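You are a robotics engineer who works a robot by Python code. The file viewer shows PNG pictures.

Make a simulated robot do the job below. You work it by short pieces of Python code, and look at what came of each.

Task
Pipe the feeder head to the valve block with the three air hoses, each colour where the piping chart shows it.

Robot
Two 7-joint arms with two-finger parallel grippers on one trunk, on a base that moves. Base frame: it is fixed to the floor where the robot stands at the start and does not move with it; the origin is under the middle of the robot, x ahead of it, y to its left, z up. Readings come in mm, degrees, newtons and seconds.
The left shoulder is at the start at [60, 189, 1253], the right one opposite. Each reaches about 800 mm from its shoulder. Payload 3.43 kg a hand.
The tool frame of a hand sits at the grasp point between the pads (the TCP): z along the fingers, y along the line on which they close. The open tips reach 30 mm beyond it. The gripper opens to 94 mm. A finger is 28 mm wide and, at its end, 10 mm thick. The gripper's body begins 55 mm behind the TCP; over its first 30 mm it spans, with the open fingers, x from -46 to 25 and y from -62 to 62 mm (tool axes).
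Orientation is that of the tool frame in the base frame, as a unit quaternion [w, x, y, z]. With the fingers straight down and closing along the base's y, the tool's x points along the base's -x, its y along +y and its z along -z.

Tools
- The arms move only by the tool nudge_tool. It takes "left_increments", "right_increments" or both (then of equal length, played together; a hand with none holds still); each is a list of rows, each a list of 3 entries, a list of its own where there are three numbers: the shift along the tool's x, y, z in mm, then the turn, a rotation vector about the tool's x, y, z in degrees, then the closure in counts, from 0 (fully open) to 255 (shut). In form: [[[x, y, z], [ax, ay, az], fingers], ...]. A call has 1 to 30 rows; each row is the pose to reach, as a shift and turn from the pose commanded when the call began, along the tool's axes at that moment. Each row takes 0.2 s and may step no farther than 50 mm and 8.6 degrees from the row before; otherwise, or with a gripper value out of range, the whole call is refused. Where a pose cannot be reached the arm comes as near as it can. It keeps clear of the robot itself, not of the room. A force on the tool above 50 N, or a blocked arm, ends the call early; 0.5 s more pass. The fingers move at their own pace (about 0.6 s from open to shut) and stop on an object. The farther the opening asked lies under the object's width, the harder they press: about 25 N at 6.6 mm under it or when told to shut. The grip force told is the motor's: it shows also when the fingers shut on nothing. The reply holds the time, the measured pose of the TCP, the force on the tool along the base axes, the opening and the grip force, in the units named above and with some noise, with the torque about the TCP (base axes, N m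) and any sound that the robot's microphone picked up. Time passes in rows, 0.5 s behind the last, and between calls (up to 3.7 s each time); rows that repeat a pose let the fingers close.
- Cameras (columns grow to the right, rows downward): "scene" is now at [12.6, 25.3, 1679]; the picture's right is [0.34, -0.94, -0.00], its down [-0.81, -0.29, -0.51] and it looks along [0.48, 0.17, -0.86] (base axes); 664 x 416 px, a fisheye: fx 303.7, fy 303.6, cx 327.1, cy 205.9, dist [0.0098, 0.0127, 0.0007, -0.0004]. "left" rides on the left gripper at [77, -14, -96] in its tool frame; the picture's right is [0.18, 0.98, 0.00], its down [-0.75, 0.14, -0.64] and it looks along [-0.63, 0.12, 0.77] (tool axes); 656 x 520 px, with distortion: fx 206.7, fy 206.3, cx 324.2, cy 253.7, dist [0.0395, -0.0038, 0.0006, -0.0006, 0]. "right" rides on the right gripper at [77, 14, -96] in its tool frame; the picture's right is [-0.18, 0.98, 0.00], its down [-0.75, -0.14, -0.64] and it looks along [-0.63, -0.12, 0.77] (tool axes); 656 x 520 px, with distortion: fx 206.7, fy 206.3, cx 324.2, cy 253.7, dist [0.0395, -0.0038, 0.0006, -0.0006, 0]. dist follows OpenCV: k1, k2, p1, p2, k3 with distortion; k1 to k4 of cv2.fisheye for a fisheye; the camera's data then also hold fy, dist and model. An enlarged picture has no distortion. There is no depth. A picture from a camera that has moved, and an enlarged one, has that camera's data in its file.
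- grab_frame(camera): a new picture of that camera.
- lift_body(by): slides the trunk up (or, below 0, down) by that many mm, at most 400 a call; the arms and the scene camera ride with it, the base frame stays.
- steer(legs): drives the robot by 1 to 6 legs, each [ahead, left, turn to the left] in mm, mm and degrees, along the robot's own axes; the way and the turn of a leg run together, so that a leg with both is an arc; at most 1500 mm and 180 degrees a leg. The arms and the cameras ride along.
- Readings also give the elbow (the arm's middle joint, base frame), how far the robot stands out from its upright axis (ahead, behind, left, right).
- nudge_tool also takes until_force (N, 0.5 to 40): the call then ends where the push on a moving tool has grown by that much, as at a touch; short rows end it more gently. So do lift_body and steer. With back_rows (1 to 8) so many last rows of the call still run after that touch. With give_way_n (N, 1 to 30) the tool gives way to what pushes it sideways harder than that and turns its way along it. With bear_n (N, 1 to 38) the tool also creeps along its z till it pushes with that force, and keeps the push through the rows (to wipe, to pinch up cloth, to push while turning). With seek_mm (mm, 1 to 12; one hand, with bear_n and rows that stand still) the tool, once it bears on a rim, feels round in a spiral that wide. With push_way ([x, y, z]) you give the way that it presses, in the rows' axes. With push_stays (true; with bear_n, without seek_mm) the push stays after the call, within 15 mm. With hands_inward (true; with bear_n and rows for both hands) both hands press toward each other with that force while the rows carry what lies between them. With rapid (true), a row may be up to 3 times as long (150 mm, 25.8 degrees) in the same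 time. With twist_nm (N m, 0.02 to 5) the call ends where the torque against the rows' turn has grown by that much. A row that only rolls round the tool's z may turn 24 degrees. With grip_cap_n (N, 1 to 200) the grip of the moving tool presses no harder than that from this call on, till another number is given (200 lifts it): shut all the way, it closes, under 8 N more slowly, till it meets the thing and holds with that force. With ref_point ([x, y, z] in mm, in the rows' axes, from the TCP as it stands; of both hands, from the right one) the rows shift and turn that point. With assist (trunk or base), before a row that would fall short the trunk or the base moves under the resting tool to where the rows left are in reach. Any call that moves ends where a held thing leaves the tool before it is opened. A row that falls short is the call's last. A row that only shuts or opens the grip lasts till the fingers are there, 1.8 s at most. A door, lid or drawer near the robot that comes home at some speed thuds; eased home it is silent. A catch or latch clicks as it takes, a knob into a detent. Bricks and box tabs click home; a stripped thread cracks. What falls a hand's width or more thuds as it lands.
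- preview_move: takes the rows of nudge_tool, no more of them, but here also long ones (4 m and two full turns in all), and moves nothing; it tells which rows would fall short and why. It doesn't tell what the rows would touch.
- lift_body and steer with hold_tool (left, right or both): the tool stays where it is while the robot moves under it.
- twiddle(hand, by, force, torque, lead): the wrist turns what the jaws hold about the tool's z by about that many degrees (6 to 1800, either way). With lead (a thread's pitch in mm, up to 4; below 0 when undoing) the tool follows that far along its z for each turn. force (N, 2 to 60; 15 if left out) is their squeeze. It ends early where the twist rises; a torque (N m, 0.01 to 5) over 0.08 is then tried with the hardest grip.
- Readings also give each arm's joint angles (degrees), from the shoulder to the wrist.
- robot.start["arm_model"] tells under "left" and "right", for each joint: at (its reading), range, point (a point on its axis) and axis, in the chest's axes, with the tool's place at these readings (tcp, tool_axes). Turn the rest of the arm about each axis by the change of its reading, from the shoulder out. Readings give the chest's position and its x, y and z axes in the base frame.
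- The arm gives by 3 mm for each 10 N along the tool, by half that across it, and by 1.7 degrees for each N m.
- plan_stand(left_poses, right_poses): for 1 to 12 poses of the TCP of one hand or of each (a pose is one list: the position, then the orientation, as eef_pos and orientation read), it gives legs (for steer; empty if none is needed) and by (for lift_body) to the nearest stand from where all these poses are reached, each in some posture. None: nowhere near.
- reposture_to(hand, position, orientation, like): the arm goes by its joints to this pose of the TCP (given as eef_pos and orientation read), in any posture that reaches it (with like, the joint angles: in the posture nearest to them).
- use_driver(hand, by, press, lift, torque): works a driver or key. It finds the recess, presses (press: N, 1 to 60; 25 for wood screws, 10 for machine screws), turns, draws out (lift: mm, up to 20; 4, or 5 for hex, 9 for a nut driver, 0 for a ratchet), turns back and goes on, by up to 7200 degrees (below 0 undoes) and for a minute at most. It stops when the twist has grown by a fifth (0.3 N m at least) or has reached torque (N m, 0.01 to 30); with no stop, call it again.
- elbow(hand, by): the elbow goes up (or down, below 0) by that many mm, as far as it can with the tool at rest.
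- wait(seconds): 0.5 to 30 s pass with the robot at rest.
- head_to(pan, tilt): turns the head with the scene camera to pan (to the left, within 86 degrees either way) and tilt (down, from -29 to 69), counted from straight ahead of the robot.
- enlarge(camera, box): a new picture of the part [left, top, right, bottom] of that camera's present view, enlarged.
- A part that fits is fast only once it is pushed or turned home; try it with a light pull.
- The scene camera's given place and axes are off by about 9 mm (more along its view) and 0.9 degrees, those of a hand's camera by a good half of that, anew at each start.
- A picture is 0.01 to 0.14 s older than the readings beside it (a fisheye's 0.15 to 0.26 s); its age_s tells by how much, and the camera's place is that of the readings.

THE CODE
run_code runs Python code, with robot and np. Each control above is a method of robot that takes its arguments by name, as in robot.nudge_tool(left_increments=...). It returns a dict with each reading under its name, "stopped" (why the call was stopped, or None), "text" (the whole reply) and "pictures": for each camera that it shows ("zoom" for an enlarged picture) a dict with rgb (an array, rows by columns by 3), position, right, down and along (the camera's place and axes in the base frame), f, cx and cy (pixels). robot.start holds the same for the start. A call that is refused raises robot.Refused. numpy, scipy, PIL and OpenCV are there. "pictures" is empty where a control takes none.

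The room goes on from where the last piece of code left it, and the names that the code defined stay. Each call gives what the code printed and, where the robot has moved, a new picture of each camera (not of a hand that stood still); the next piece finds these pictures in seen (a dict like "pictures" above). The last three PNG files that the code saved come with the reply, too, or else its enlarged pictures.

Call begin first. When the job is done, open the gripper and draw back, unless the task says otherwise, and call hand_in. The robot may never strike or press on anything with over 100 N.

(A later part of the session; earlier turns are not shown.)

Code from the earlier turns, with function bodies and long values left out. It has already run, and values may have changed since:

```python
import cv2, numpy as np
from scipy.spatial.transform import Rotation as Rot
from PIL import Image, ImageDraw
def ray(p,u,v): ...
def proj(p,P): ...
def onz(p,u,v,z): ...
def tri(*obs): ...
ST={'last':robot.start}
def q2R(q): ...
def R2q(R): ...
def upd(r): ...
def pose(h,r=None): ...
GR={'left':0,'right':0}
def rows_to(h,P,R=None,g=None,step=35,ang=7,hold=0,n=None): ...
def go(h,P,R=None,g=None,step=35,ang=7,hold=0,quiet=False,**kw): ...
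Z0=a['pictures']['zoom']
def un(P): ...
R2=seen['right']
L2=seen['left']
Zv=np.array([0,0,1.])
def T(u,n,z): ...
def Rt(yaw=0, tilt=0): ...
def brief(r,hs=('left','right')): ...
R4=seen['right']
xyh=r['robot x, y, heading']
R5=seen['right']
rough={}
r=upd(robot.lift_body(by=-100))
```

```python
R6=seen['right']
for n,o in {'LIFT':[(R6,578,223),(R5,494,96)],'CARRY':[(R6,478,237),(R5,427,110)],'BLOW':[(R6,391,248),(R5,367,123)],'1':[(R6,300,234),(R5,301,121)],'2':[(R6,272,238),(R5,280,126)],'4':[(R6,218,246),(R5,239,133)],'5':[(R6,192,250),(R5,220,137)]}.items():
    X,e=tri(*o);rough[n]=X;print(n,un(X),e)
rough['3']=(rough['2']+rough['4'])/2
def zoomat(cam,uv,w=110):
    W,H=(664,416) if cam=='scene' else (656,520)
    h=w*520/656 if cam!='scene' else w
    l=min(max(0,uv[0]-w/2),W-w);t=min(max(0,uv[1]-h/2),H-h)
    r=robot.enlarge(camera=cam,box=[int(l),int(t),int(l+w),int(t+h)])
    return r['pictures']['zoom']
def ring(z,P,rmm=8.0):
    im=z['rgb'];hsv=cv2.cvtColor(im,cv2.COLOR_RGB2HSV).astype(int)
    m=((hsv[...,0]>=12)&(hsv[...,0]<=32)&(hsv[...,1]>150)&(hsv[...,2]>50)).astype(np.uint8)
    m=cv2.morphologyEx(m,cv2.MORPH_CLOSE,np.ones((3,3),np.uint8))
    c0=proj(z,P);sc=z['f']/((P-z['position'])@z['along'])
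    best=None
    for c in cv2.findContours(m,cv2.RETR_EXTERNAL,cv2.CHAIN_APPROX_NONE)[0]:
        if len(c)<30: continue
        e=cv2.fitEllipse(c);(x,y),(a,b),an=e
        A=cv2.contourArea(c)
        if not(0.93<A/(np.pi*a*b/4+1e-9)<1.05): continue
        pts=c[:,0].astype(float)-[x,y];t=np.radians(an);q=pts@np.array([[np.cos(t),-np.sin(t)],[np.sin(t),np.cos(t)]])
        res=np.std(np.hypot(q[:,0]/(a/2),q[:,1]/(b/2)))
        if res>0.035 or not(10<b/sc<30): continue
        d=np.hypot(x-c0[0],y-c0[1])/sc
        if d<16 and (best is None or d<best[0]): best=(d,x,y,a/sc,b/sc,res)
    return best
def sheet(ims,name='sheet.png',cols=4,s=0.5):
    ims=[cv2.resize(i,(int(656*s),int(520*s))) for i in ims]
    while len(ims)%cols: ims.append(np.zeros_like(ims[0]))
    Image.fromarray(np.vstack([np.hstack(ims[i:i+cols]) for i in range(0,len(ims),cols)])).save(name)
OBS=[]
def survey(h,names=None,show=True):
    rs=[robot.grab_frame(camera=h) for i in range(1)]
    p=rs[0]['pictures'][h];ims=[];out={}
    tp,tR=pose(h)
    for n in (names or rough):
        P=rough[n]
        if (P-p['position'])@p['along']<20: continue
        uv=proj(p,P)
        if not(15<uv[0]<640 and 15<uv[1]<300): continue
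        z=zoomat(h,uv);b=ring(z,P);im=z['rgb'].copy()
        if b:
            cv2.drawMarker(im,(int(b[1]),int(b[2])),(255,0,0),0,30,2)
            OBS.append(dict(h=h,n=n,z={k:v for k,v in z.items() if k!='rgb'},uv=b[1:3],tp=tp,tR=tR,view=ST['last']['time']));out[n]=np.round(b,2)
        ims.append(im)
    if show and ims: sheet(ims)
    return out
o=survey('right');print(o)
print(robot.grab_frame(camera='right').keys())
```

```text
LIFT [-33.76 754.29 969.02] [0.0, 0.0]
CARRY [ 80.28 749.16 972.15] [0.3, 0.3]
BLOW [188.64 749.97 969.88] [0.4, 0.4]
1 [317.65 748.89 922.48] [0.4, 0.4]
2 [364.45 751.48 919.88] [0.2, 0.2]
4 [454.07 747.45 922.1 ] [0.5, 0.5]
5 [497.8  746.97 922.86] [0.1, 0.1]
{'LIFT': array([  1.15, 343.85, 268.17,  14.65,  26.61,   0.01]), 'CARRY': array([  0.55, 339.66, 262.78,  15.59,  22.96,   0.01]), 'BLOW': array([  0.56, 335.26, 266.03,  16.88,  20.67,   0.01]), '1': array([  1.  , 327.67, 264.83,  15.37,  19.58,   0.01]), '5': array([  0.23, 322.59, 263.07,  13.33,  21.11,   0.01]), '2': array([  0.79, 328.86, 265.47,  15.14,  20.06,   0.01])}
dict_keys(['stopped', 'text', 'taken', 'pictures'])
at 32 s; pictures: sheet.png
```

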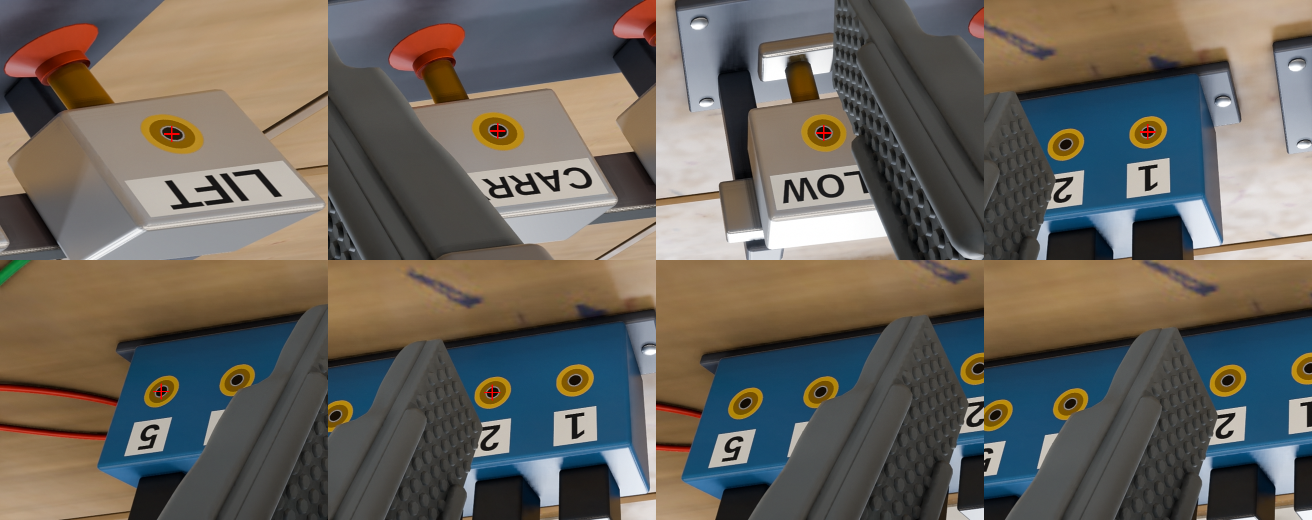

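```python
views=[(330,640,1020,0,10),(350,640,990,-20,30),(330,650,1000,25,20),(220,650,1020,-35,20),(140,650,1030,0,30),(60,640,1050,25,15),(90,620,1080,-20,20),(200,560,1100,10,0),(260,600,980,0,35)]
for v in views:
    rows=rows_to('right',T(*v[:3]),Rt(*v[3:]))
    pv=robot.preview_move(right_increments=rows)['text']
    if 'every row is in reach' not in pv: print(v,pv); continue
    r=go('right',T(*v[:3]),Rt(*v[3:]),hold=3,quiet=True)
    print(v,r['stopped'],un(pose('right')[0]),list(survey('right',show=False)))
```

```text
(330, 640, 1020, 0, 10) None [ 330.13  640.34 1018.1 ] ['CARRY', '1', '2', '3']
(350, 640, 990, -20, 30) None [350.23 639.41 991.3 ] ['BLOW', '2', '4', '3']
(330, 650, 1000, 25, 20) None [ 328.27  649.65 1000.8 ] ['LIFT', '1', '5', '4', '3']
(220, 650, 1020, -35, 20) right hand would fall short: row 4, 5, 6, 7, 8, 9 (row 4: joint 5 at its end (1 is at the shoulder); short by 14.0 mm and 8.0 degrees; another posture of the arm reaches the last pose; with assist the robot looks for a place from which the rows are in reach)
(140, 650, 1030, 0, 30) None [ 140.28  650.05 1028.7 ] ['LIFT', 'BLOW', '1', '5', '2', '4', '3']
(60, 640, 1050, 25, 15) None [  57.72  638.42 1051.1 ] ['LIFT', 'CARRY', 'BLOW', '1']
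(90, 620, 1080, -20, 20) None [  91.3   620.47 1079.  ] ['LIFT', 'CARRY', 'BLOW', '5', '4']
(200, 560, 1100, 10, 0) None [ 202.68  558.85 1101.2 ] ['CARRY', 'BLOW', '5', '4']
(260, 600, 980, 0, 35) None [257.52 601.43 980.4 ] ['LIFT', 'BLOW', '1', '5', '4']
at 49 s; pictures: scene, right, 126_zoom.png, 127_zoom.png, 128_zoom.png
```

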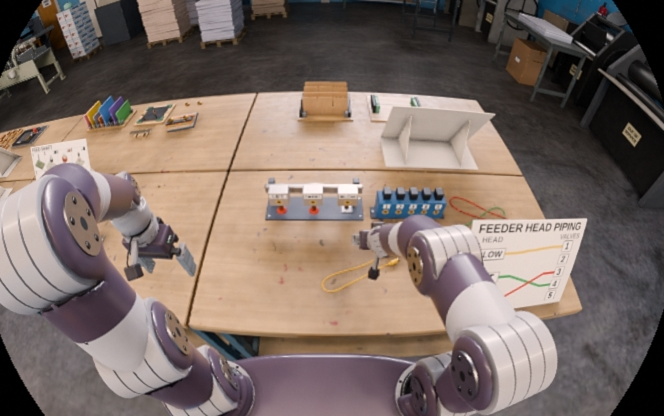

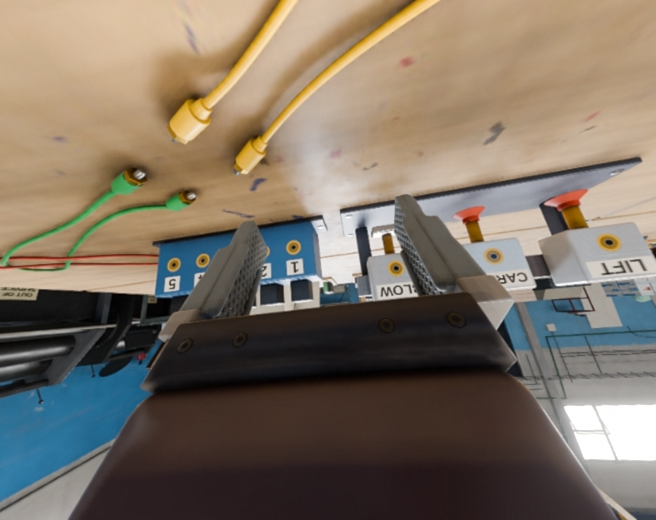

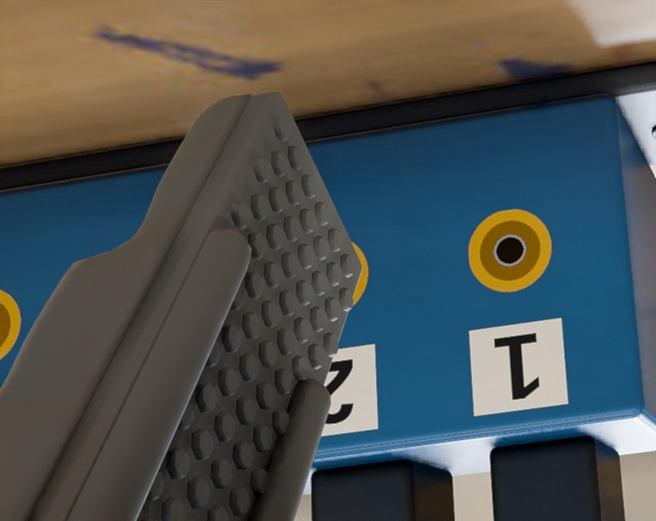

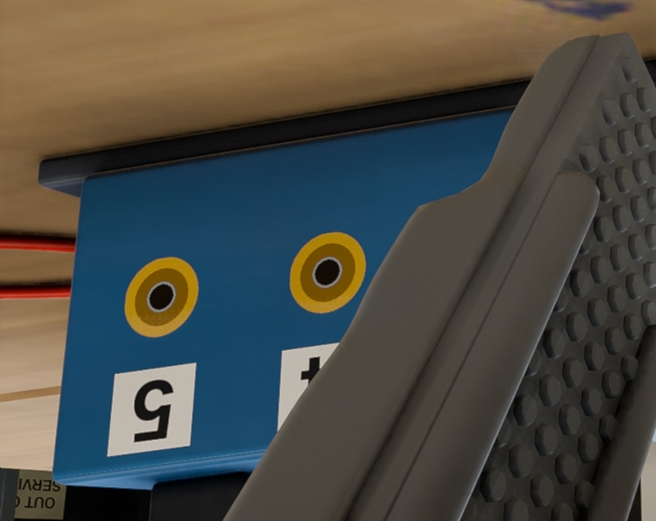

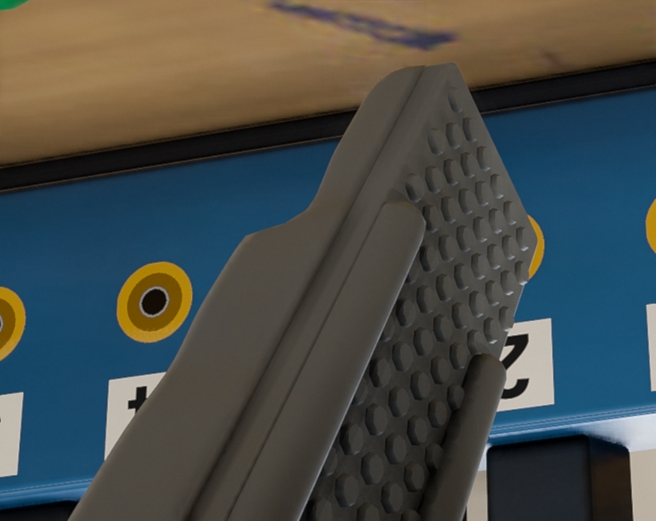

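```python
from scipy.optimize import least_squares
AM=robot.start['arm_model']
def fk(h,J,cp,cA):
    m=AM[h];R=np.eye(3);t=np.zeros(3);pts=[]
    for i in range(7):
        p=np.array(m['point'][i]);a=np.array(m['axis'][i])
        pts.append(R@p+t)
        Ri=Rot.from_rotvec(a/np.linalg.norm(a)*np.radians(J[i]-m['at'][i])).as_matrix()
        t=R@(p-Ri@p)+t;R=R@Ri
    pts.append(R@np.array(m['tcp'])+t)
    A=np.array(cA).T
    return np.array([A@p+cp for p in pts]),A@R@np.array(m['tool_axes']).T
def armpts(h,r=None):
    r=r or ST['last'];return fk(h,r[h+'_joint angles'],np.array(r['chest position']),r['chest axes'])[0]
r=ST['last'];brief(r,('right',));print(np.array([un(p) for p in armpts('right')]),un(np.array(r['right_elbow'])))
CAL={'right':np.zeros(6),'left':np.zeros(6)}
def fix(p,h,c=None):
    c=CAL[h] if c is None else c
    A=np.stack([p['right'],p['down'],p['along']],1).astype(float)
    u_,_,vt=np.linalg.svd(A);A=u_@vt
    q=dict(p);q['position']=p['position']+A@c[:3];B=A@Rot.from_rotvec(c[3:],degrees=True).as_matrix()
    q['right'],q['down'],q['along']=B.T;return q
names=list(rough)
def BA(h,verbose=True):
    ob=[o for o in OBS if o['h']==h];vs=sorted(set(o['view'] for o in ob))
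    def res(x):
        c=x[:6];P=x[6:6+3*len(names)].reshape(-1,3);V=x[6+3*len(names):].reshape(-1,6);out=[]
        for o in ob:
            z=fix(o['z'],h,c+V[vs.index(o['view'])]);X=P[names.index(o['n'])]
            out+=list((proj(z,X)-o['uv'])/z['f']*((X-z['position'])@z['along'])/0.15)
        return np.r_[out,c[:3]/5,c[3:]/0.6,(V/[.3,.3,.3,.08,.08,.08]).ravel()]
    x0=np.r_[np.zeros(6),np.ravel([rough[n] for n in names]),np.zeros(6*len(vs))]
    s=least_squares(res,x0)
    cov=np.linalg.pinv(s.jac.T@s.jac);sd=np.sqrt(np.diag(cov))
    print('cal',s.x[:6],sd[:6],'rms',np.std(s.fun[:2*len(ob)])*0.15)
    P=s.x[6:6+3*len(names)].reshape(-1,3)
    for i,n in enumerate(names): print(n,un(P[i]),sd[6+3*i:9+3*i])
    print(s.x[6+3*len(names):].reshape(-1,6))
    return s.x[:6],dict(zip(names,P))
CAL['right'],PORT=BA('right')
print(np.array(OBS[-1]['z']['right'])*1000,OBS[-1]['z']['position'])
```

```text
t 49.1 stopped: None
right unz [257.52 601.43 980.4 ] yaw -0.3 tilt 35.0 roll 0.1 F [-0.47 -0.52  0.5 ] T [0.01 0.01 0.02] w 93.8 g 0.0 J [-8.8, 0.9, 92.7, 53.4, -108.6, 5.4, 116.2]
  | right joints allow a turn about the tool's z of: [60.0, -340.0]
[[ 309.55  151.72 1143.03]
 [ 309.5   151.63 1243.03]
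 [ 308.98  154.05 1401.78]
 [ 284.93  308.52 1357.27]
 [ 273.12  383.79 1303.57]
 [ 257.65  482.85 1149.35]
 [ 257.76  523.1  1092.08]
 [ 257.86  600.69  981.6 ]] [ 285.46  309.51 1358.  ]
cal [-0.69 -1.96  0.2  -0.44 -0.39  0.03] [0.57 0.84 0.65 0.11 0.08 0.08] rms 0.05241171356922685
LIFT [-28.22 753.71 971.14] [0.78 0.7  1.01]
CARRY [ 81.62 752.01 971.32] [0.71 0.57 0.88]
BLOW [191.23 750.62 971.34] [0.61 0.57 0.87]
1 [320.92 748.93 924.53] [0.61 0.63 0.91]
5 [499.99 746.   924.92] [0.99 0.71 1.03]
2 [365.8  748.28 924.59] [0.69 0.66 0.94]
4 [455.29 746.73 924.84] [0.84 0.69 0.98]
3 [410.6  747.52 924.71] [0.73 0.68 0.96]
[[ 0.27  0.34  0.28 -0.14  0.04  0.01]
 [ 0.22 -0.11  0.34  0.05  0.01  0.04]
 [-0.12 -0.35  0.19  0.11 -0.05 -0.  ]
 [-0.24  0.28 -0.24 -0.08  0.03 -0.09]
 [-0.78  0.02 -0.12  0.01 -0.09  0.01]
 [ 0.18 -0.16  0.24  0.06  0.04  0.03]
 [-0.09 -0.04 -0.1   0.03 -0.03  0.02]
 [ 0.11 -0.04 -0.43  0.   -0.    0.05]
 [ 0.45  0.07 -0.17 -0.04  0.05 -0.06]]
[-539.   835.6  105.9] [ 523.2  141.3 1014. ]
at 49 s; pictures: none, as the robot has not moved
```

```python
hd=np.radians(40.96);U=np.array([np.sin(hd),-np.cos(hd),0]);N=np.array([np.cos(hd),np.sin(hd),0])
rough=dict(PORT)
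for n in PORT: print(n,un(PORT[n]))
def onplane(p,u,v,P0,nrm):
    o,d=ray(p,u,v);return o+d*((P0-o)@nrm)/(d@nrm)
tp,tR=pose('right')
zz=fix([o for o in OBS if o['n']=='1'][-1]['z'],'right')
for uv in [(280,93),(310,155),(361,265),(330,370),(230,215),(262,110),(253,94)]:
    print(uv,tR.T@(onplane(zz,*uv,tp-46.9*tR[:,1],tR[:,1])-tp))
def pic(h): return fix(robot.grab_frame(camera=h)['pictures'][h],h)
def zoomP(h,P,w=110):
    p=pic(h);return fix(zoomat(h,proj(p,P),w),h)
R7=fix(seen['right'],'right');R6f=fix(R6,'right')
for n,o in {'y1 tip':[(R7,236,173),(R6f,261,152)],'y1 back':[(R7,264,139),(R6f,285,119)],'y2 tip':[(R7,172,141),(R6f,221,118)],'y2 back':[(R7,208,103),(R6f,249,84)]}.items():
    X,e=tri(*o);print(n,un(X),e)
```

```text
LIFT [-39.27 753.22 971.14]
CARRY [ 70.59 753.12 971.32]
BLOW [180.2  753.34 971.34]
1 [309.9  753.56 924.53]
5 [489.   753.25 924.92]
2 [354.8  753.56 924.59]
4 [444.29 753.32 924.84]
3 [399.6  753.46 924.71]
(280, 93) [-21.87 -46.9   93.58]
(310, 155) [-37.8  -46.9   98.11]
(361, 265) [-70.46 -46.9  106.24]
(330, 370) [-63.52 -46.9   67.44]
(230, 215) [-17.76 -46.9   52.21]
(262, 110) [-17.94 -46.9   81.58]
(253, 94) [-14.05 -46.9   80.15]
y1 tip [322.22 632.4  889.93] [0.6, 0.6]
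y1 back [284.25 604.22 890.04] [0.5, 0.5]
y2 tip [344.63 592.6  889.19] [0.4, 0.4]
y2 back [304.08 572.07 891.23] [0.6, 0.6]
at 49 s; pictures: none, as the robot has not moved
```

```python
r=go('right',T(280,600,980),Rt(-20,15),hold=2)
r=go('right',T(300,612,970),Rt(-53,20),hold=3)
zf=fix(zoomat('right',(245,262)),'right');zg=fix(zoomat('right',(420,240),130),'right');zy=zoomP('right',T(310,600,890),160)
```

```text
t 50.7 stopped: None
right unz [280.99 599.2  978.6 ] yaw -20.1 tilt 15.0 roll 0.1 F [0.8  0.77 0.1 ] T [-0.02 -0.01  0.03] w 93.8 g 0.2 J [-5.5, 53.0, -5.5, 112.3, -44.7, 9.4, 70.1]
  | right joints allow a turn about the tool's z of: [120.0, -240.0]
t 52.4 stopped: None
right unz [301.05 613.31 970.7 ] yaw -53.0 tilt 20.2 roll 0.0 F [-0.37 -0.74  0.  ] T [-0.01 -0.   -0.02] w 93.8 g 0.0 J [-7.7, 54.1, 0.4, 102.4, -54.6, 21.7, 112.7]
  | right joints allow a turn about the tool's z of: [60.0, -280.0]
at 52 s; pictures: scene, right, 132_zoom.png, 133_zoom.png, 135_zoom.png
```

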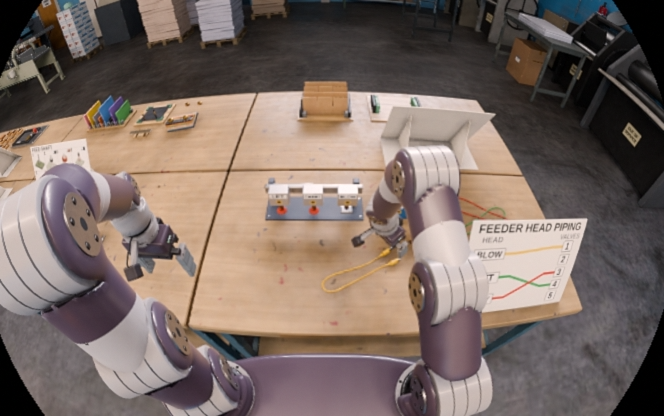

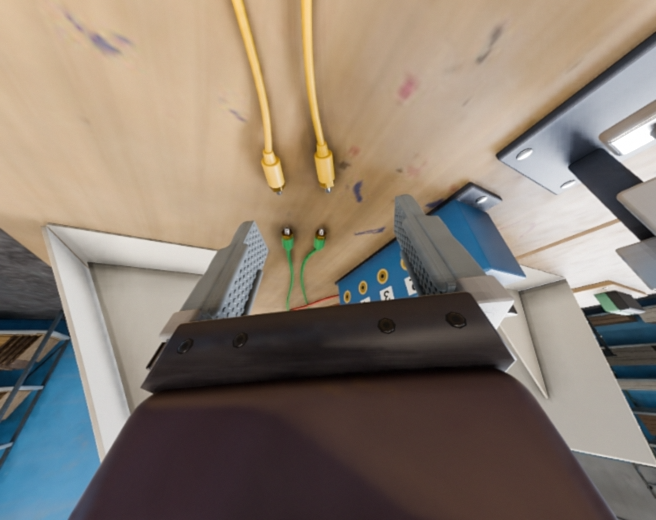

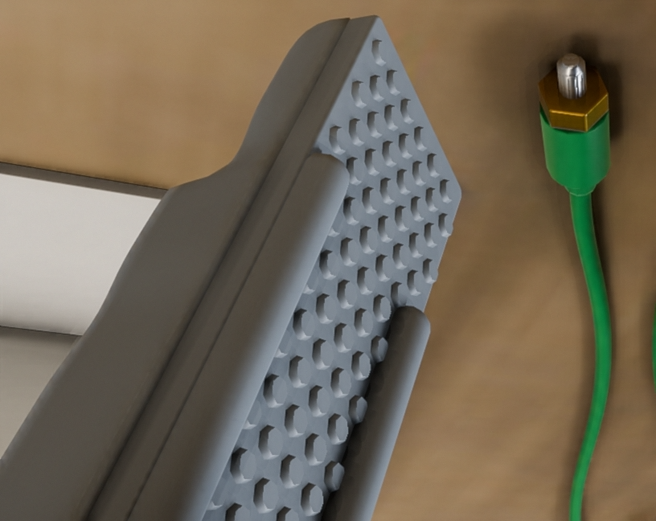

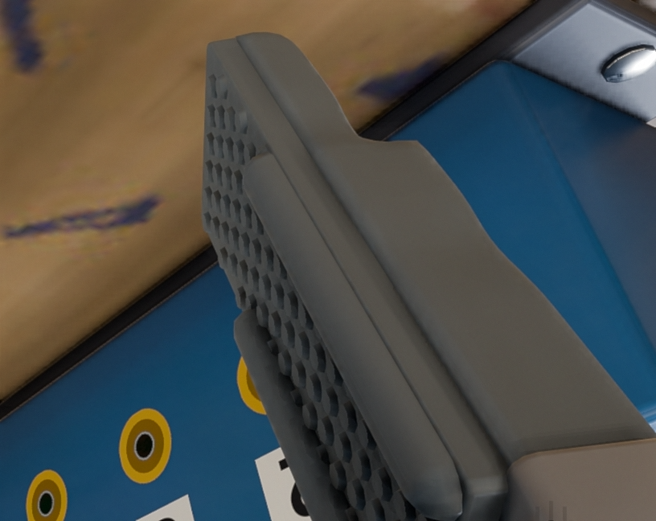

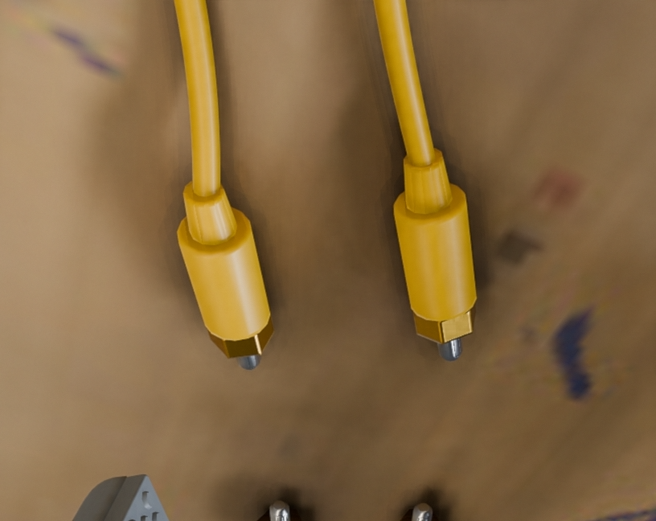

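```python
tp,tR=pose('right')
for uv in [(378,16),(461,195),(316,150),(347,175),(430,320),(420,310),(350,18)]:
    print(uv,tR.T@(onplane(zf,*uv,tp-46.9*tR[:,1],tR[:,1])-tp))
for uv in [(208,42),(203,222),(243,170),(235,322)]:
    print(uv,tR.T@(onplane(zg,*uv,tp+46.9*tR[:,1],tR[:,1])-tp))
for n,o in {'y1 tip':[(R7,236,173),(R6f,261,152),(zy,451,358)],'y1 back':[(R7,264,139),(R6f,285,119),(zy,423,158)],'y2 tip':[(R7,172,141),(R6f,221,118),(zy,250,366)],'y2 back':[(R7,208,103),(R6f,249,84),(zy,205,191)]}.items():
    X,e=tri(*o);print(n,un(X),e)
for n,uv in [('tip',(451,358)),('relief back',(423,158)),('body back L',(393,206)),('body back R',(467,198)),('body front L',(411,308)),('body front R',(477,301)),('nut front L',(416,334)),('nut front R',(472,328)),('hoseL',(382,50)),('hoseR',(412,50)),('pinL',(439,348)),('pinR',(463,346))]:
    print(n,un(onz(zy,*uv,890)))
```

```text
(378, 16) [ 14.45 -46.9   27.72]
(461, 195) [-12.19 -46.9   27.19]
(316, 150) [ 13.91 -46.9    3.06]
(347, 175) [  8.4  -46.9    5.86]
(430, 320) [-14.11 -46.9    6.56]
(420, 310) [-11.59 -46.9    5.71]
(350, 18) [ 18.02 -46.9   21.51]
(208, 42) [14.89 46.9  26.57]
(203, 222) [-12.34  46.9   26.58]
(243, 170) [ 6.62 46.9   9.93]
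(235, 322) [-16.65  46.9    9.77]
y1 tip [322.58 632.86 890.01] [0.7, 0.9, 0.9]
y1 back [285.55 607.45 886.54] [0.6, 1.5, 1.4]
y2 tip [345.85 594.   887.26] [0.7, 0.6, 0.4]
y2 back [305.58 573.94 888.86] [0.6, 1.3, 1.4]
tip [323.58 633.68 890.  ]
relief back [284.45 607.66 890.  ]
body back L [295.   606.66 890.  ]
body back R [287.99 618.38 890.  ]
body front L [314.68 619.62 890.  ]
body front R [307.59 631.41 890.  ]
nut front L [320.51 623.56 890.  ]
nut front R [314.26 633.89 890.  ]
hoseL [271.26 594.07 890.  ]
hoseR [269.28 598.34 890.  ]
pinL [322.05 629.9  890.  ]
pinR [319.46 634.5  890.  ]
at 52 s; pictures: none, as the robot has not moved
```

```python
def fdir(yaw): a=np.radians(yaw);return np.cos(a)*N-np.sin(a)*U
def cnt(w): return int(round(255*(1-w/94)))
TILT=12
def grasp_xy(C,yaw,tilt=TILT,back=1.0):
    return C-(28*np.sin(np.radians(tilt))+back)*fdir(yaw)
def goc(h,P,R=None,g=None,tol=0.5,it=2,**kw):
    r=go(h,P,R,g,hold=2,quiet=True,**kw)
    if R is None: R=pose(h)[1]
    for i in range(it):
        p,Rm=pose(h)
        if r['stopped'] or (np.linalg.norm(p-P)<tol and Rot.from_matrix(Rm.T@R).magnitude()<np.radians(.3)): break
        r=go(h,P,R,g,hold=2,quiet=True)
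    brief(r,(h,));return r
def draw_plug(z,C,ax,im=None,col=(0,0,255)):
    im=z['rgb'].copy() if im is None else im
    ax=ax/np.linalg.norm(ax);a=np.cross(ax,Zv);a/=np.linalg.norm(a);b=np.cross(ax,a)
    t=np.linspace(0,2*np.pi,40)
    for s,rr in [(-20,4),(-12,7),(12,7),(17,6.5),(25,2.3)]:
        pts=proj(z,C+s*ax+rr*(np.outer(np.cos(t),a)+np.outer(np.sin(t),b)))
        cv2.polylines(im,[np.round(pts*16).astype(np.int32)],True,col,1,cv2.LINE_AA,4)
    return im
C=T(301.3,619.0,889.5);yaw=-56.5
G=grasp_xy(C,yaw);G[2]=940
r=goc('right',G,Rt(yaw,TILT),g=cnt(32))
z=zoomP('right',C,130);Image.fromarray(draw_plug(z,C,fdir(yaw))).save('o.png')
```

```text
t 55.0 stopped: None
right unz [295.26 615.95 941.  ] yaw -56.8 tilt 12.5 roll -0.1 F [-0.74 -0.55  0.8 ] T [-0.04  0.    0.02] w 32.0 g 0.0 J [-5.5, 61.2, -2.9, 97.2, -31.4, 21.6, 92.3]
  | right joints allow a turn about the tool's z of: [80.0, -260.0]
at 55 s; pictures: scene, right, o.png
```

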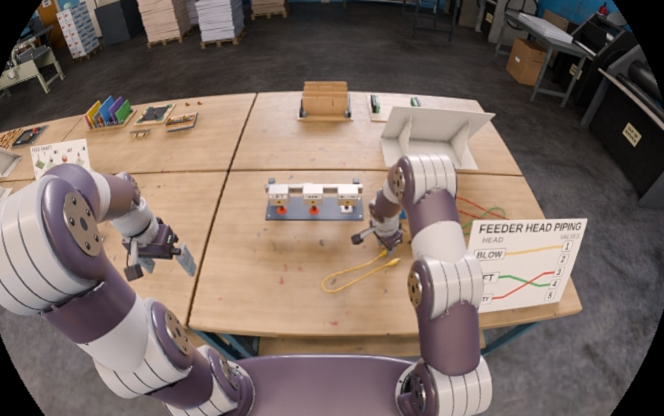

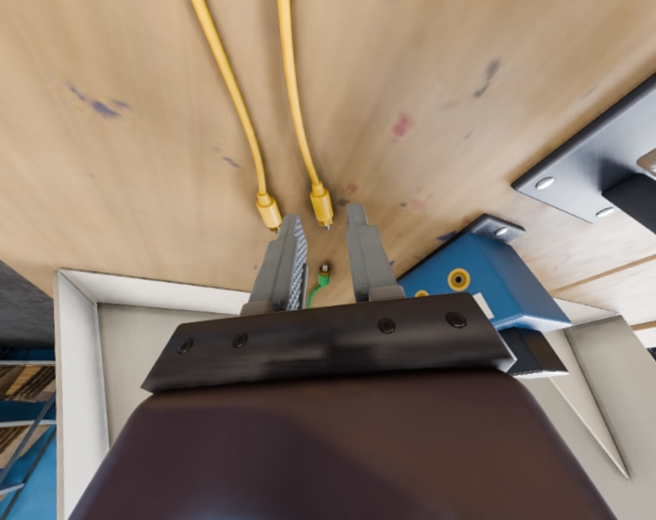

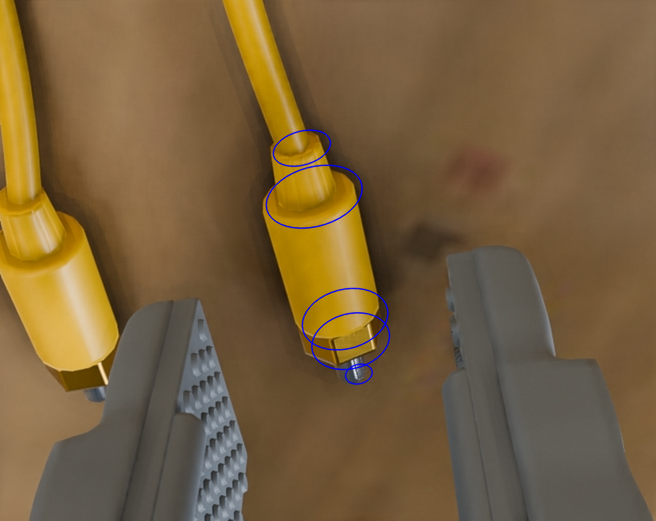

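```python
G2=G-0.4*np.cross(Zv,fdir(yaw));G2[2]=922
r=goc('right',G2,Rt(yaw,TILT),it=1)
G2[2]=908
r=go('right',G2,Rt(yaw,TILT),step=1.0,until_force=2.5)
```

```text
t 56.6 stopped: None
right unz [296.23 614.32 920.9 ] yaw -56.3 tilt 12.0 roll 0.2 F [ 0.27  0.16 -0.2 ] T [-0.04  0.   -0.01] w 32.0 g 0.0 J [-5.3, 63.4, -1.8, 95.9, -33.1, 19.5, 93.6]
  | right joints allow a turn about the tool's z of: [80.0, -260.0]
t 59.3 stopped: stopped in row 11 (right hand): the force on the tool changed by as much as was asked; the commanded pose now lies on the row's line, as far along as the tool got
right unz [294.4  617.09 912.7 ] yaw -56.8 tilt 11.7 roll -0.2 F [0.19 0.37 0.2 ] T [-0.02 -0.04 -0.01] w 32.0 g 0.1 J [-5.4, 65.1, -1.9, 94.1, -31.9, 20.3, 92.8]
  | right joints allow a turn about the tool's z of: [80.0, -260.0]
  | stopped in row 11 (right hand): the force on the tool changed by as much as was asked; the commanded pose now lies on the row's line, as far along as the tool got
at 59 s; pictures: scene, right
```

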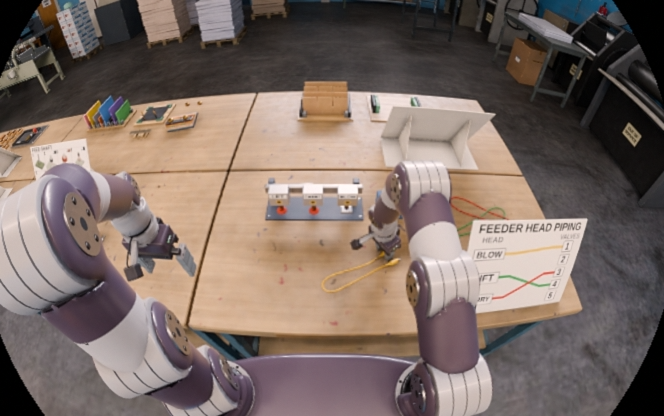

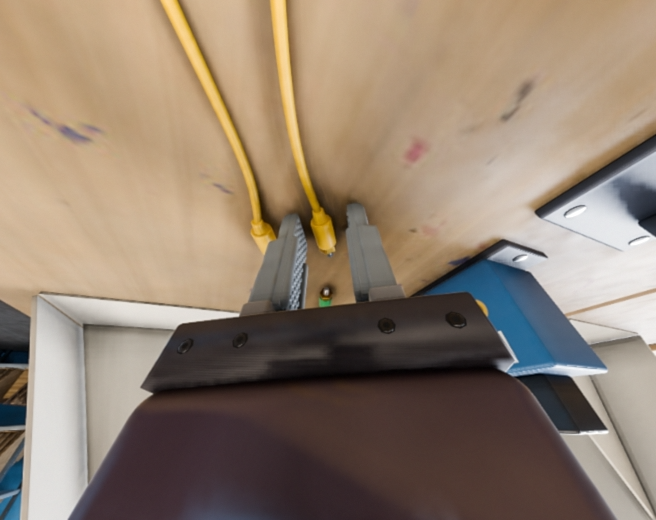

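```python
for i in range(4):
    r=upd(robot.wait(seconds=0.5));p,R=pose('right');print(un(p),r['right_orientation'],un(np.array(r['right_force'])),r['robot x, y, heading'],r['chest position'])
z=zoomP('right',C,130);Image.fromarray(draw_plug(z,C,fdir(yaw))).save('o.png')
```

```text
[294.4  617.09 912.7 ] [0.101, 0.137, 0.985, -0.016] [-0.57  0.1   0.  ] [149.5, -30.2, 41.9] [150.6, -27.3, 1242.5]
[294.4  617.09 912.8 ] [0.101, 0.137, 0.985, -0.016] [-0.18 -0.51  0.4 ] [149.5, -30.2, 41.9] [150.6, -27.3, 1242.5]
[294.4  617.09 912.8 ] [0.101, 0.137, 0.985, -0.016] [ 0.66 -0.31  0.3 ] [149.5, -30.2, 41.9] [150.6, -27.3, 1242.5]
[294.4  617.09 912.8 ] [0.101, 0.137, 0.985, -0.016] [-0.03 -0.64 -0.8 ] [149.5, -30.2, 41.9] [150.6, -27.3, 1242.5]
at 61 s; pictures: scene, o.png
```

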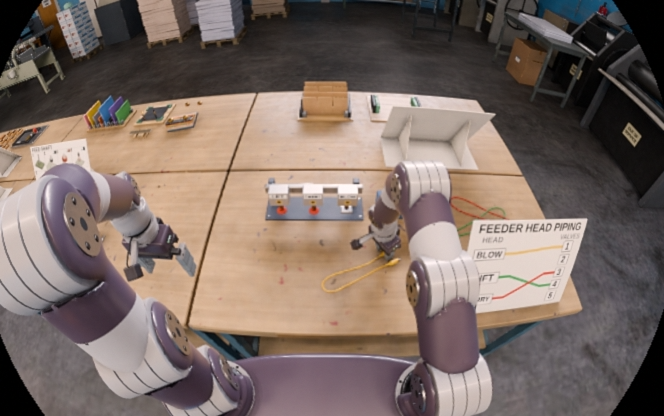

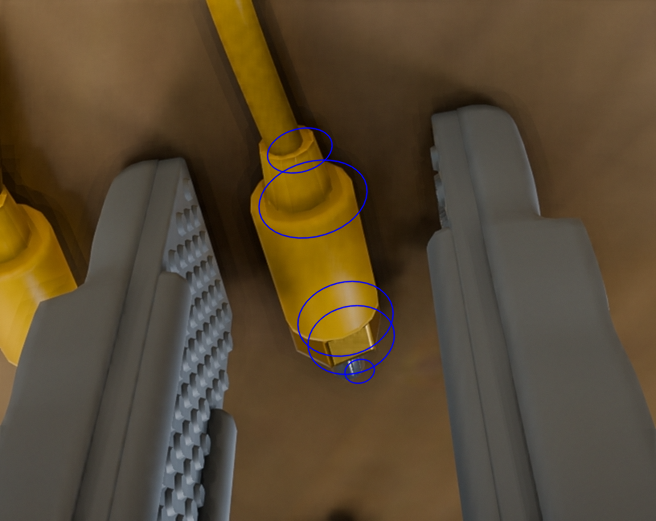

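```python
def rel(h,dP,g=None,n=1,hold=2,dR=None,quiet=False,**kw):
    # dP in world axes, as pure increment on the commanded pose
    p,R=pose(h);d=R.T@np.array(dP,float);rv=np.zeros(3) if dR is None else R.T@np.array(dR,float)
    if g is not None: GR[h]=g
    rows=[[list(map(float,d*(i+1)/n)),list(map(float,rv*(i+1)/n)),int(GR[h])] for i in range(n)];rows+=[rows[-1]]*hold
    r=upd(robot.nudge_tool(**{h+'_increments':rows},**kw))
    if not quiet: brief(r,(h,))
    return r
def grip(h,g,hold=3,quiet=False,**kw): return rel(h,[0,0,0],g=g,hold=hold,quiet=quiet,**kw)
tp,tR=pose('right')
r=rel('right',0.6*Zv-1.5*tR[:,1])
r=grip('right',cnt(18),hold=1)
r=grip('right',255)
z=zoomP('right',C,110);Image.fromarray(draw_plug(z,C,fdir(yaw))).save('o.png');zg0=z;tg0=pose('right')
```

```text
t 62.1 stopped: None
right unz [296.75 614.   912.9 ] yaw -56.8 tilt 11.7 roll -0.2 F [-0.99 -0.07 -0.6 ] T [-0.02 -0.01  0.05] w 32.0 g 0.0 J [-5.2, 64.8, -1.7, 94.5, -32.3, 20.0, 93.1]
  | right joints allow a turn about the tool's z of: [80.0, -260.0]
t 62.9 stopped: None
right unz [296.39 614.04 913.1 ] yaw -56.8 tilt 11.8 roll -0.3 F [ 0.15 -1.05 -0.2 ] T [-0.    0.03  0.01] w 17.8 g 0.1 J [-5.3, 64.8, -1.8, 94.5, -32.2, 20.2, 93.0]
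  | right joints allow a turn about the tool's z of: [80.0, -260.0]
t 64.1 stopped: None
right unz [296.67 614.06 913.3 ] yaw -56.8 tilt 11.8 roll -0.3 F [ 0.08 -0.07 -0.2 ] T [-0.01 -0.04  0.02] w 13.2 g 24.7 J [-5.2, 64.8, -1.8, 94.4, -32.0, 20.3, 92.9]
  | right joints allow a turn about the tool's z of: [80.0, -260.0]
at 64 s; pictures: scene, right, o.png
```

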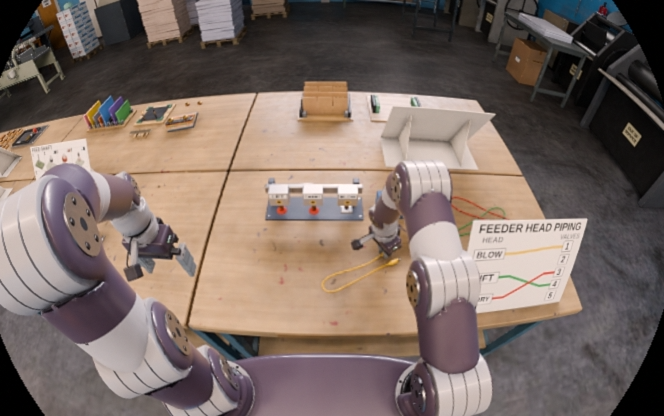

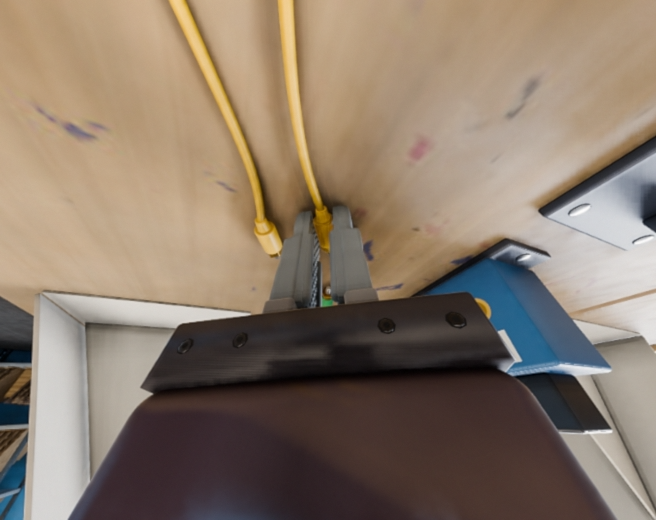

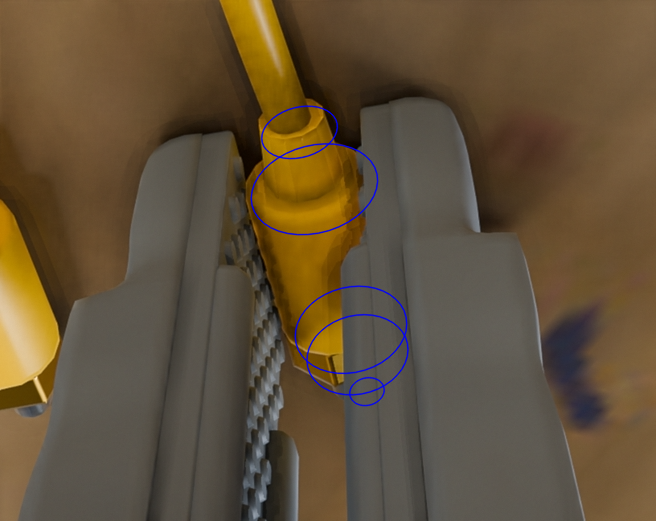

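```python
tp,tR=pose('right')
CT=tR.T@(C-tp);CT[1]=0;AX=tR.T@fdir(yaw);AX[1]=0;AX/=np.linalg.norm(AX);print(CT,AX)
def plug_pose(h='right'):
    tp,tR=pose(h);return tp+tR@CT,tR@AX
def pre_pose(port,gap):
    tilt=np.degrees(np.arcsin(AX[2]));R=Rt(0,tilt)
    return PORT[port]-gap*N-R@(CT+27*AX),R
r=rel('right',[0,0,45],n=4,hold=0)
P,R=pre_pose('BLOW',25)
r=go('right',P,R,step=15,ang=5,hold=2)
rows=rows_to('left',T(-10,680,1040),Rt(-70,30),g=255)
print(robot.preview_move(left_increments=rows)['text'])
```

```text
[-1.59  0.   24.63] [-0.98  0.    0.2 ]
t 65.3 stopped: None
right unz [295.55 614.91 958.1 ] yaw -56.8 tilt 11.8 roll -0.3 F [-0.09 -0.72 -0.6 ] T [-0.02  0.01  0.01] w 13.2 g 25.6 J [-5.2, 58.4, -2.8, 98.3, -27.5, 23.4, 88.0]
  | right joints allow a turn about the tool's z of: [80.0, -260.0]
t 68.1 stopped: None
right unz [179.27 694.52 995.6 ] yaw -0.0 tilt 11.7 roll -0.1 F [-0.52  0.32 -0.4 ] T [ 0.01  0.01 -0.02] w 13.2 g 24.7 J [-13.5, 65.5, -9.2, 79.6, -5.4, 32.7, 18.7]
  | right joints allow a turn about the tool's z of: [150.0, -190.0]
every row is in reach
at 68 s; pictures: scene, right
```

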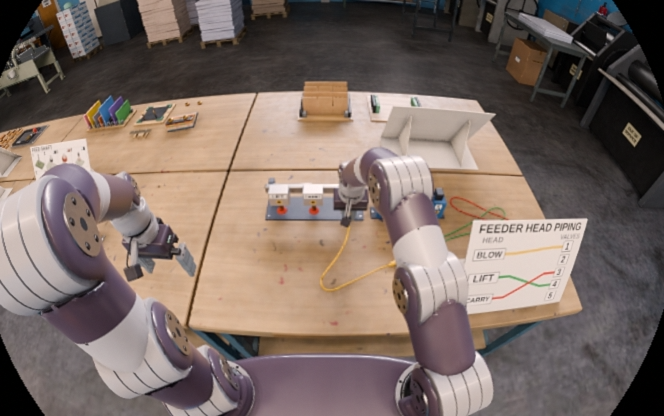

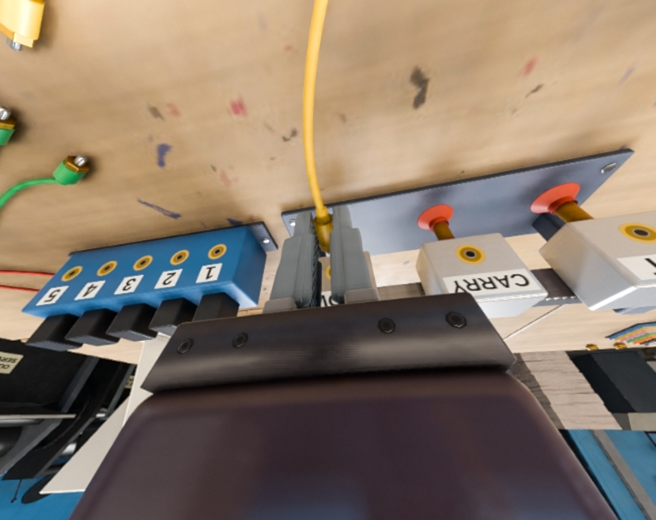

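```python
r=go('left',T(-120,620,1120),Rt(-60,25),g=255,quiet=True)
r=go('left',T(-10,680,1040),Rt(-70,30),hold=2)
def look2(port,wl=110):
    Cp,ax=plug_pose()
    zl=zoomP('left',PORT[port]-15*N,wl);zr=zoomP('right',Cp+17*ax,110)
    ims=[]
    for z in (zl,zr):
        im=draw_plug(z,Cp,ax);uv=proj(z,PORT[port]);cv2.drawMarker(im,(int(uv[0]),int(uv[1])),(255,0,0),0,14,1);ims.append(im)
    Image.fromarray(np.hstack(ims)).save('o.png');print('tip-port',un(Cp+27*ax-PORT[port]),'ax',un(ax))
    return zl,zr
zl,zr=look2('BLOW')
```

```text
t 72.1 stopped: None
left unz [  -9.35  678.44 1041.7 ] yaw -70.0 tilt 30.2 roll 0.4 F [ 0.38 -0.33  0.3 ] T [-0.01  0.02 -0.01] w 0.0 g 19.3 J [3.1, 55.8, -1.3, 83.0, 45.3, 42.7, -108.3]
  | left joints allow a turn about the tool's z of: [60.0, -280.0]
tip-port [  0.09 -27.03   0.66] ax [ 0.  1. -0.]
at 72 s; pictures: scene, left, o.png
```

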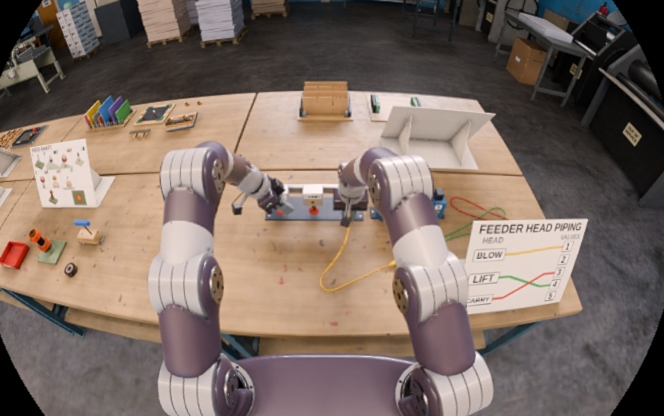

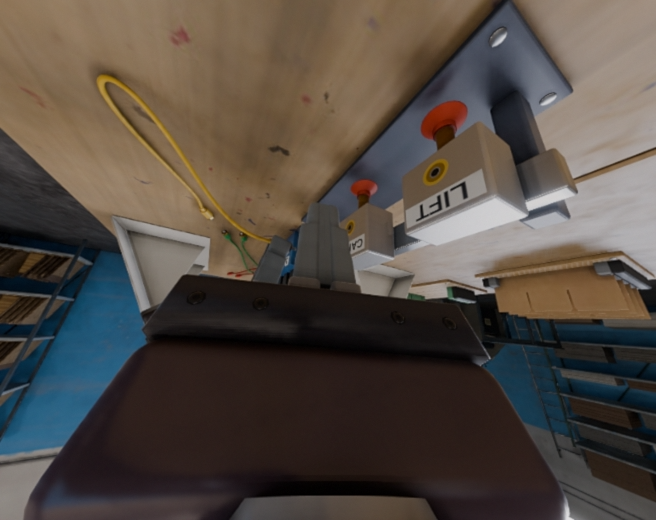

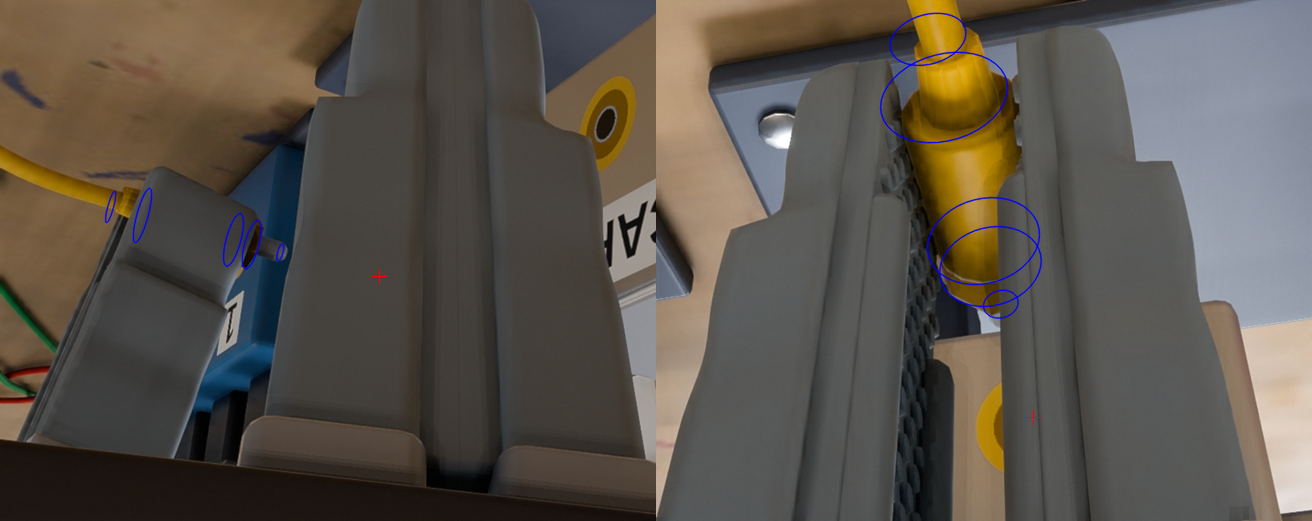

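```python
r=grip('left',0,quiet=True)
r=rel('right',20*N,n=4,hold=2)
zl,zr=look2('BLOW')
```

```text
t 75.0 stopped: None
right unz [179.37 715.23 995.8 ] yaw -0.0 tilt 11.7 roll -0.1 F [ 0.51 -0.18  0.3 ] T [-0.    0.03  0.  ] w 13.2 g 25.5 J [-13.0, 69.5, -10.6, 72.5, -4.7, 37.1, 17.5]
  | right joints allow a turn about the tool's z of: [150.0, -190.0]
tip-port [-0.79 -4.55  0.66] ax [ 0.  1. -0.]
at 75 s; pictures: scene, right, left, o.png
```

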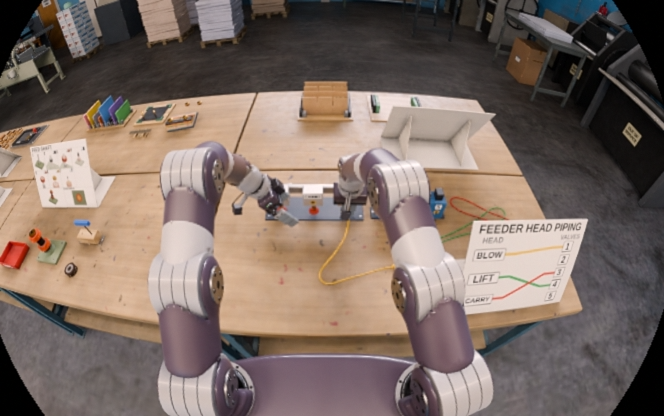

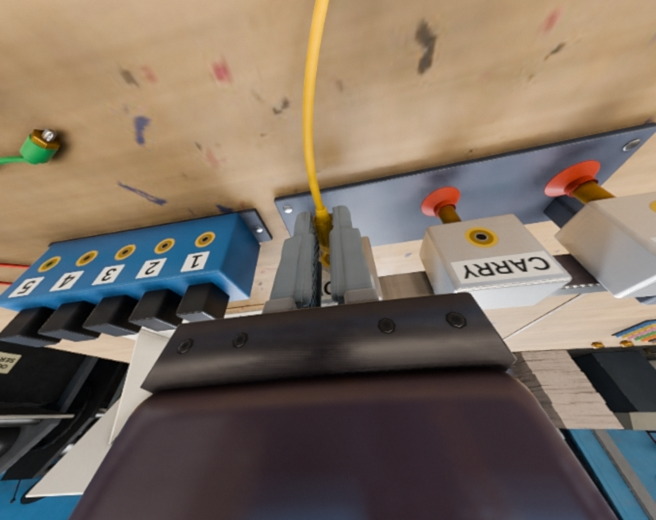

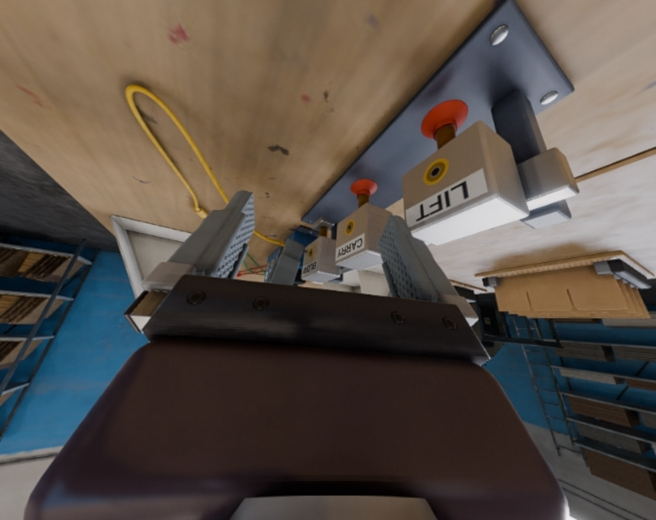

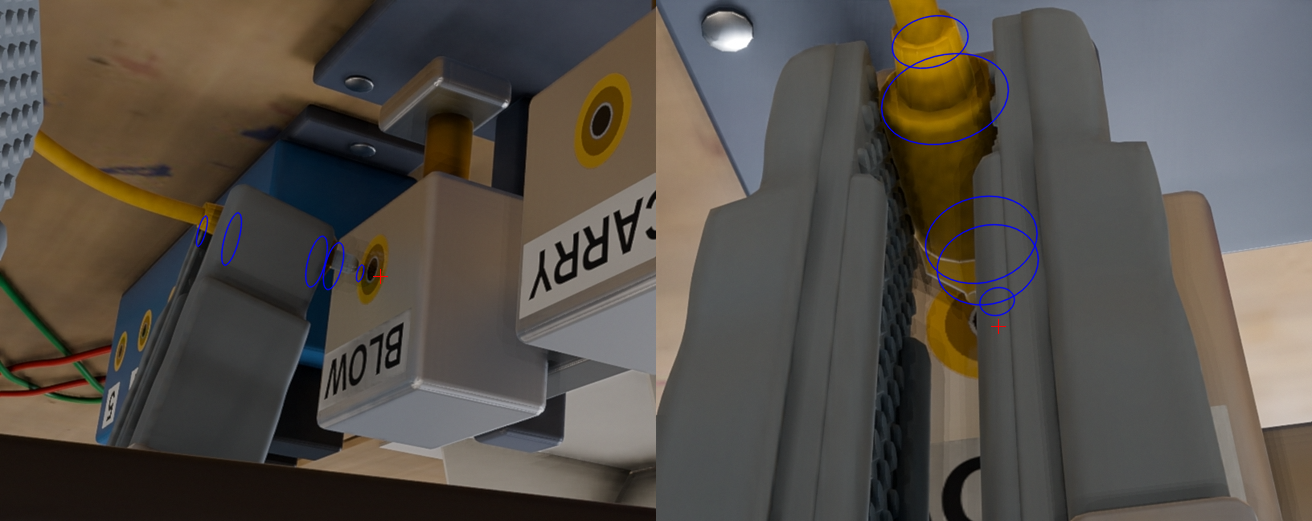

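```python
def crop(z,uv,w=90,s=5):
    x,y=int(uv[0]),int(uv[1]);im=np.pad(z['rgb'],((w,w),(w,w),(0,0)))[y+w//2:y+w+w//2,x+w//2:x+w+w//2]
    im=np.clip(255*(im/255.)**0.7,0,255).astype(np.uint8)
    return cv2.resize(im,None,fx=s,fy=s,interpolation=cv2.INTER_CUBIC)
c0=crop(zl,proj(zl,PORT['BLOW']-5*N),110)
r=rel('right',16*N,n=20,hold=0,until_force=8)
zl,zr=look2('BLOW')
Image.fromarray(np.hstack([c0,crop(zl,proj(zl,PORT['BLOW']-5*N),110)])).save('c.png')
```

```text
t 77.8 stopped: stopped in row 9 (right hand): the force on the tool changed by as much as was asked; the commanded pose now lies on the row's line, as far along as the tool got
right unz [179.77 720.57 995.8 ] yaw -0.0 tilt 11.7 roll 0.1 F [-1.12  0.84 -0.5 ] T [0.   0.05 0.03] w 13.2 g 24.7 J [-12.9, 70.5, -10.9, 70.7, -4.4, 38.3, 17.0]
  | right joints allow a turn about the tool's z of: [150.0, -190.0]
  | stopped in row 9 (right hand): the force on the tool changed by as much as was asked; the commanded pose now lies on the row's line, as far along as the tool got
tip-port [-0.45  0.76  0.62] ax [ 0.  1. -0.]
at 78 s; pictures: scene, right, o.png, c.png
```

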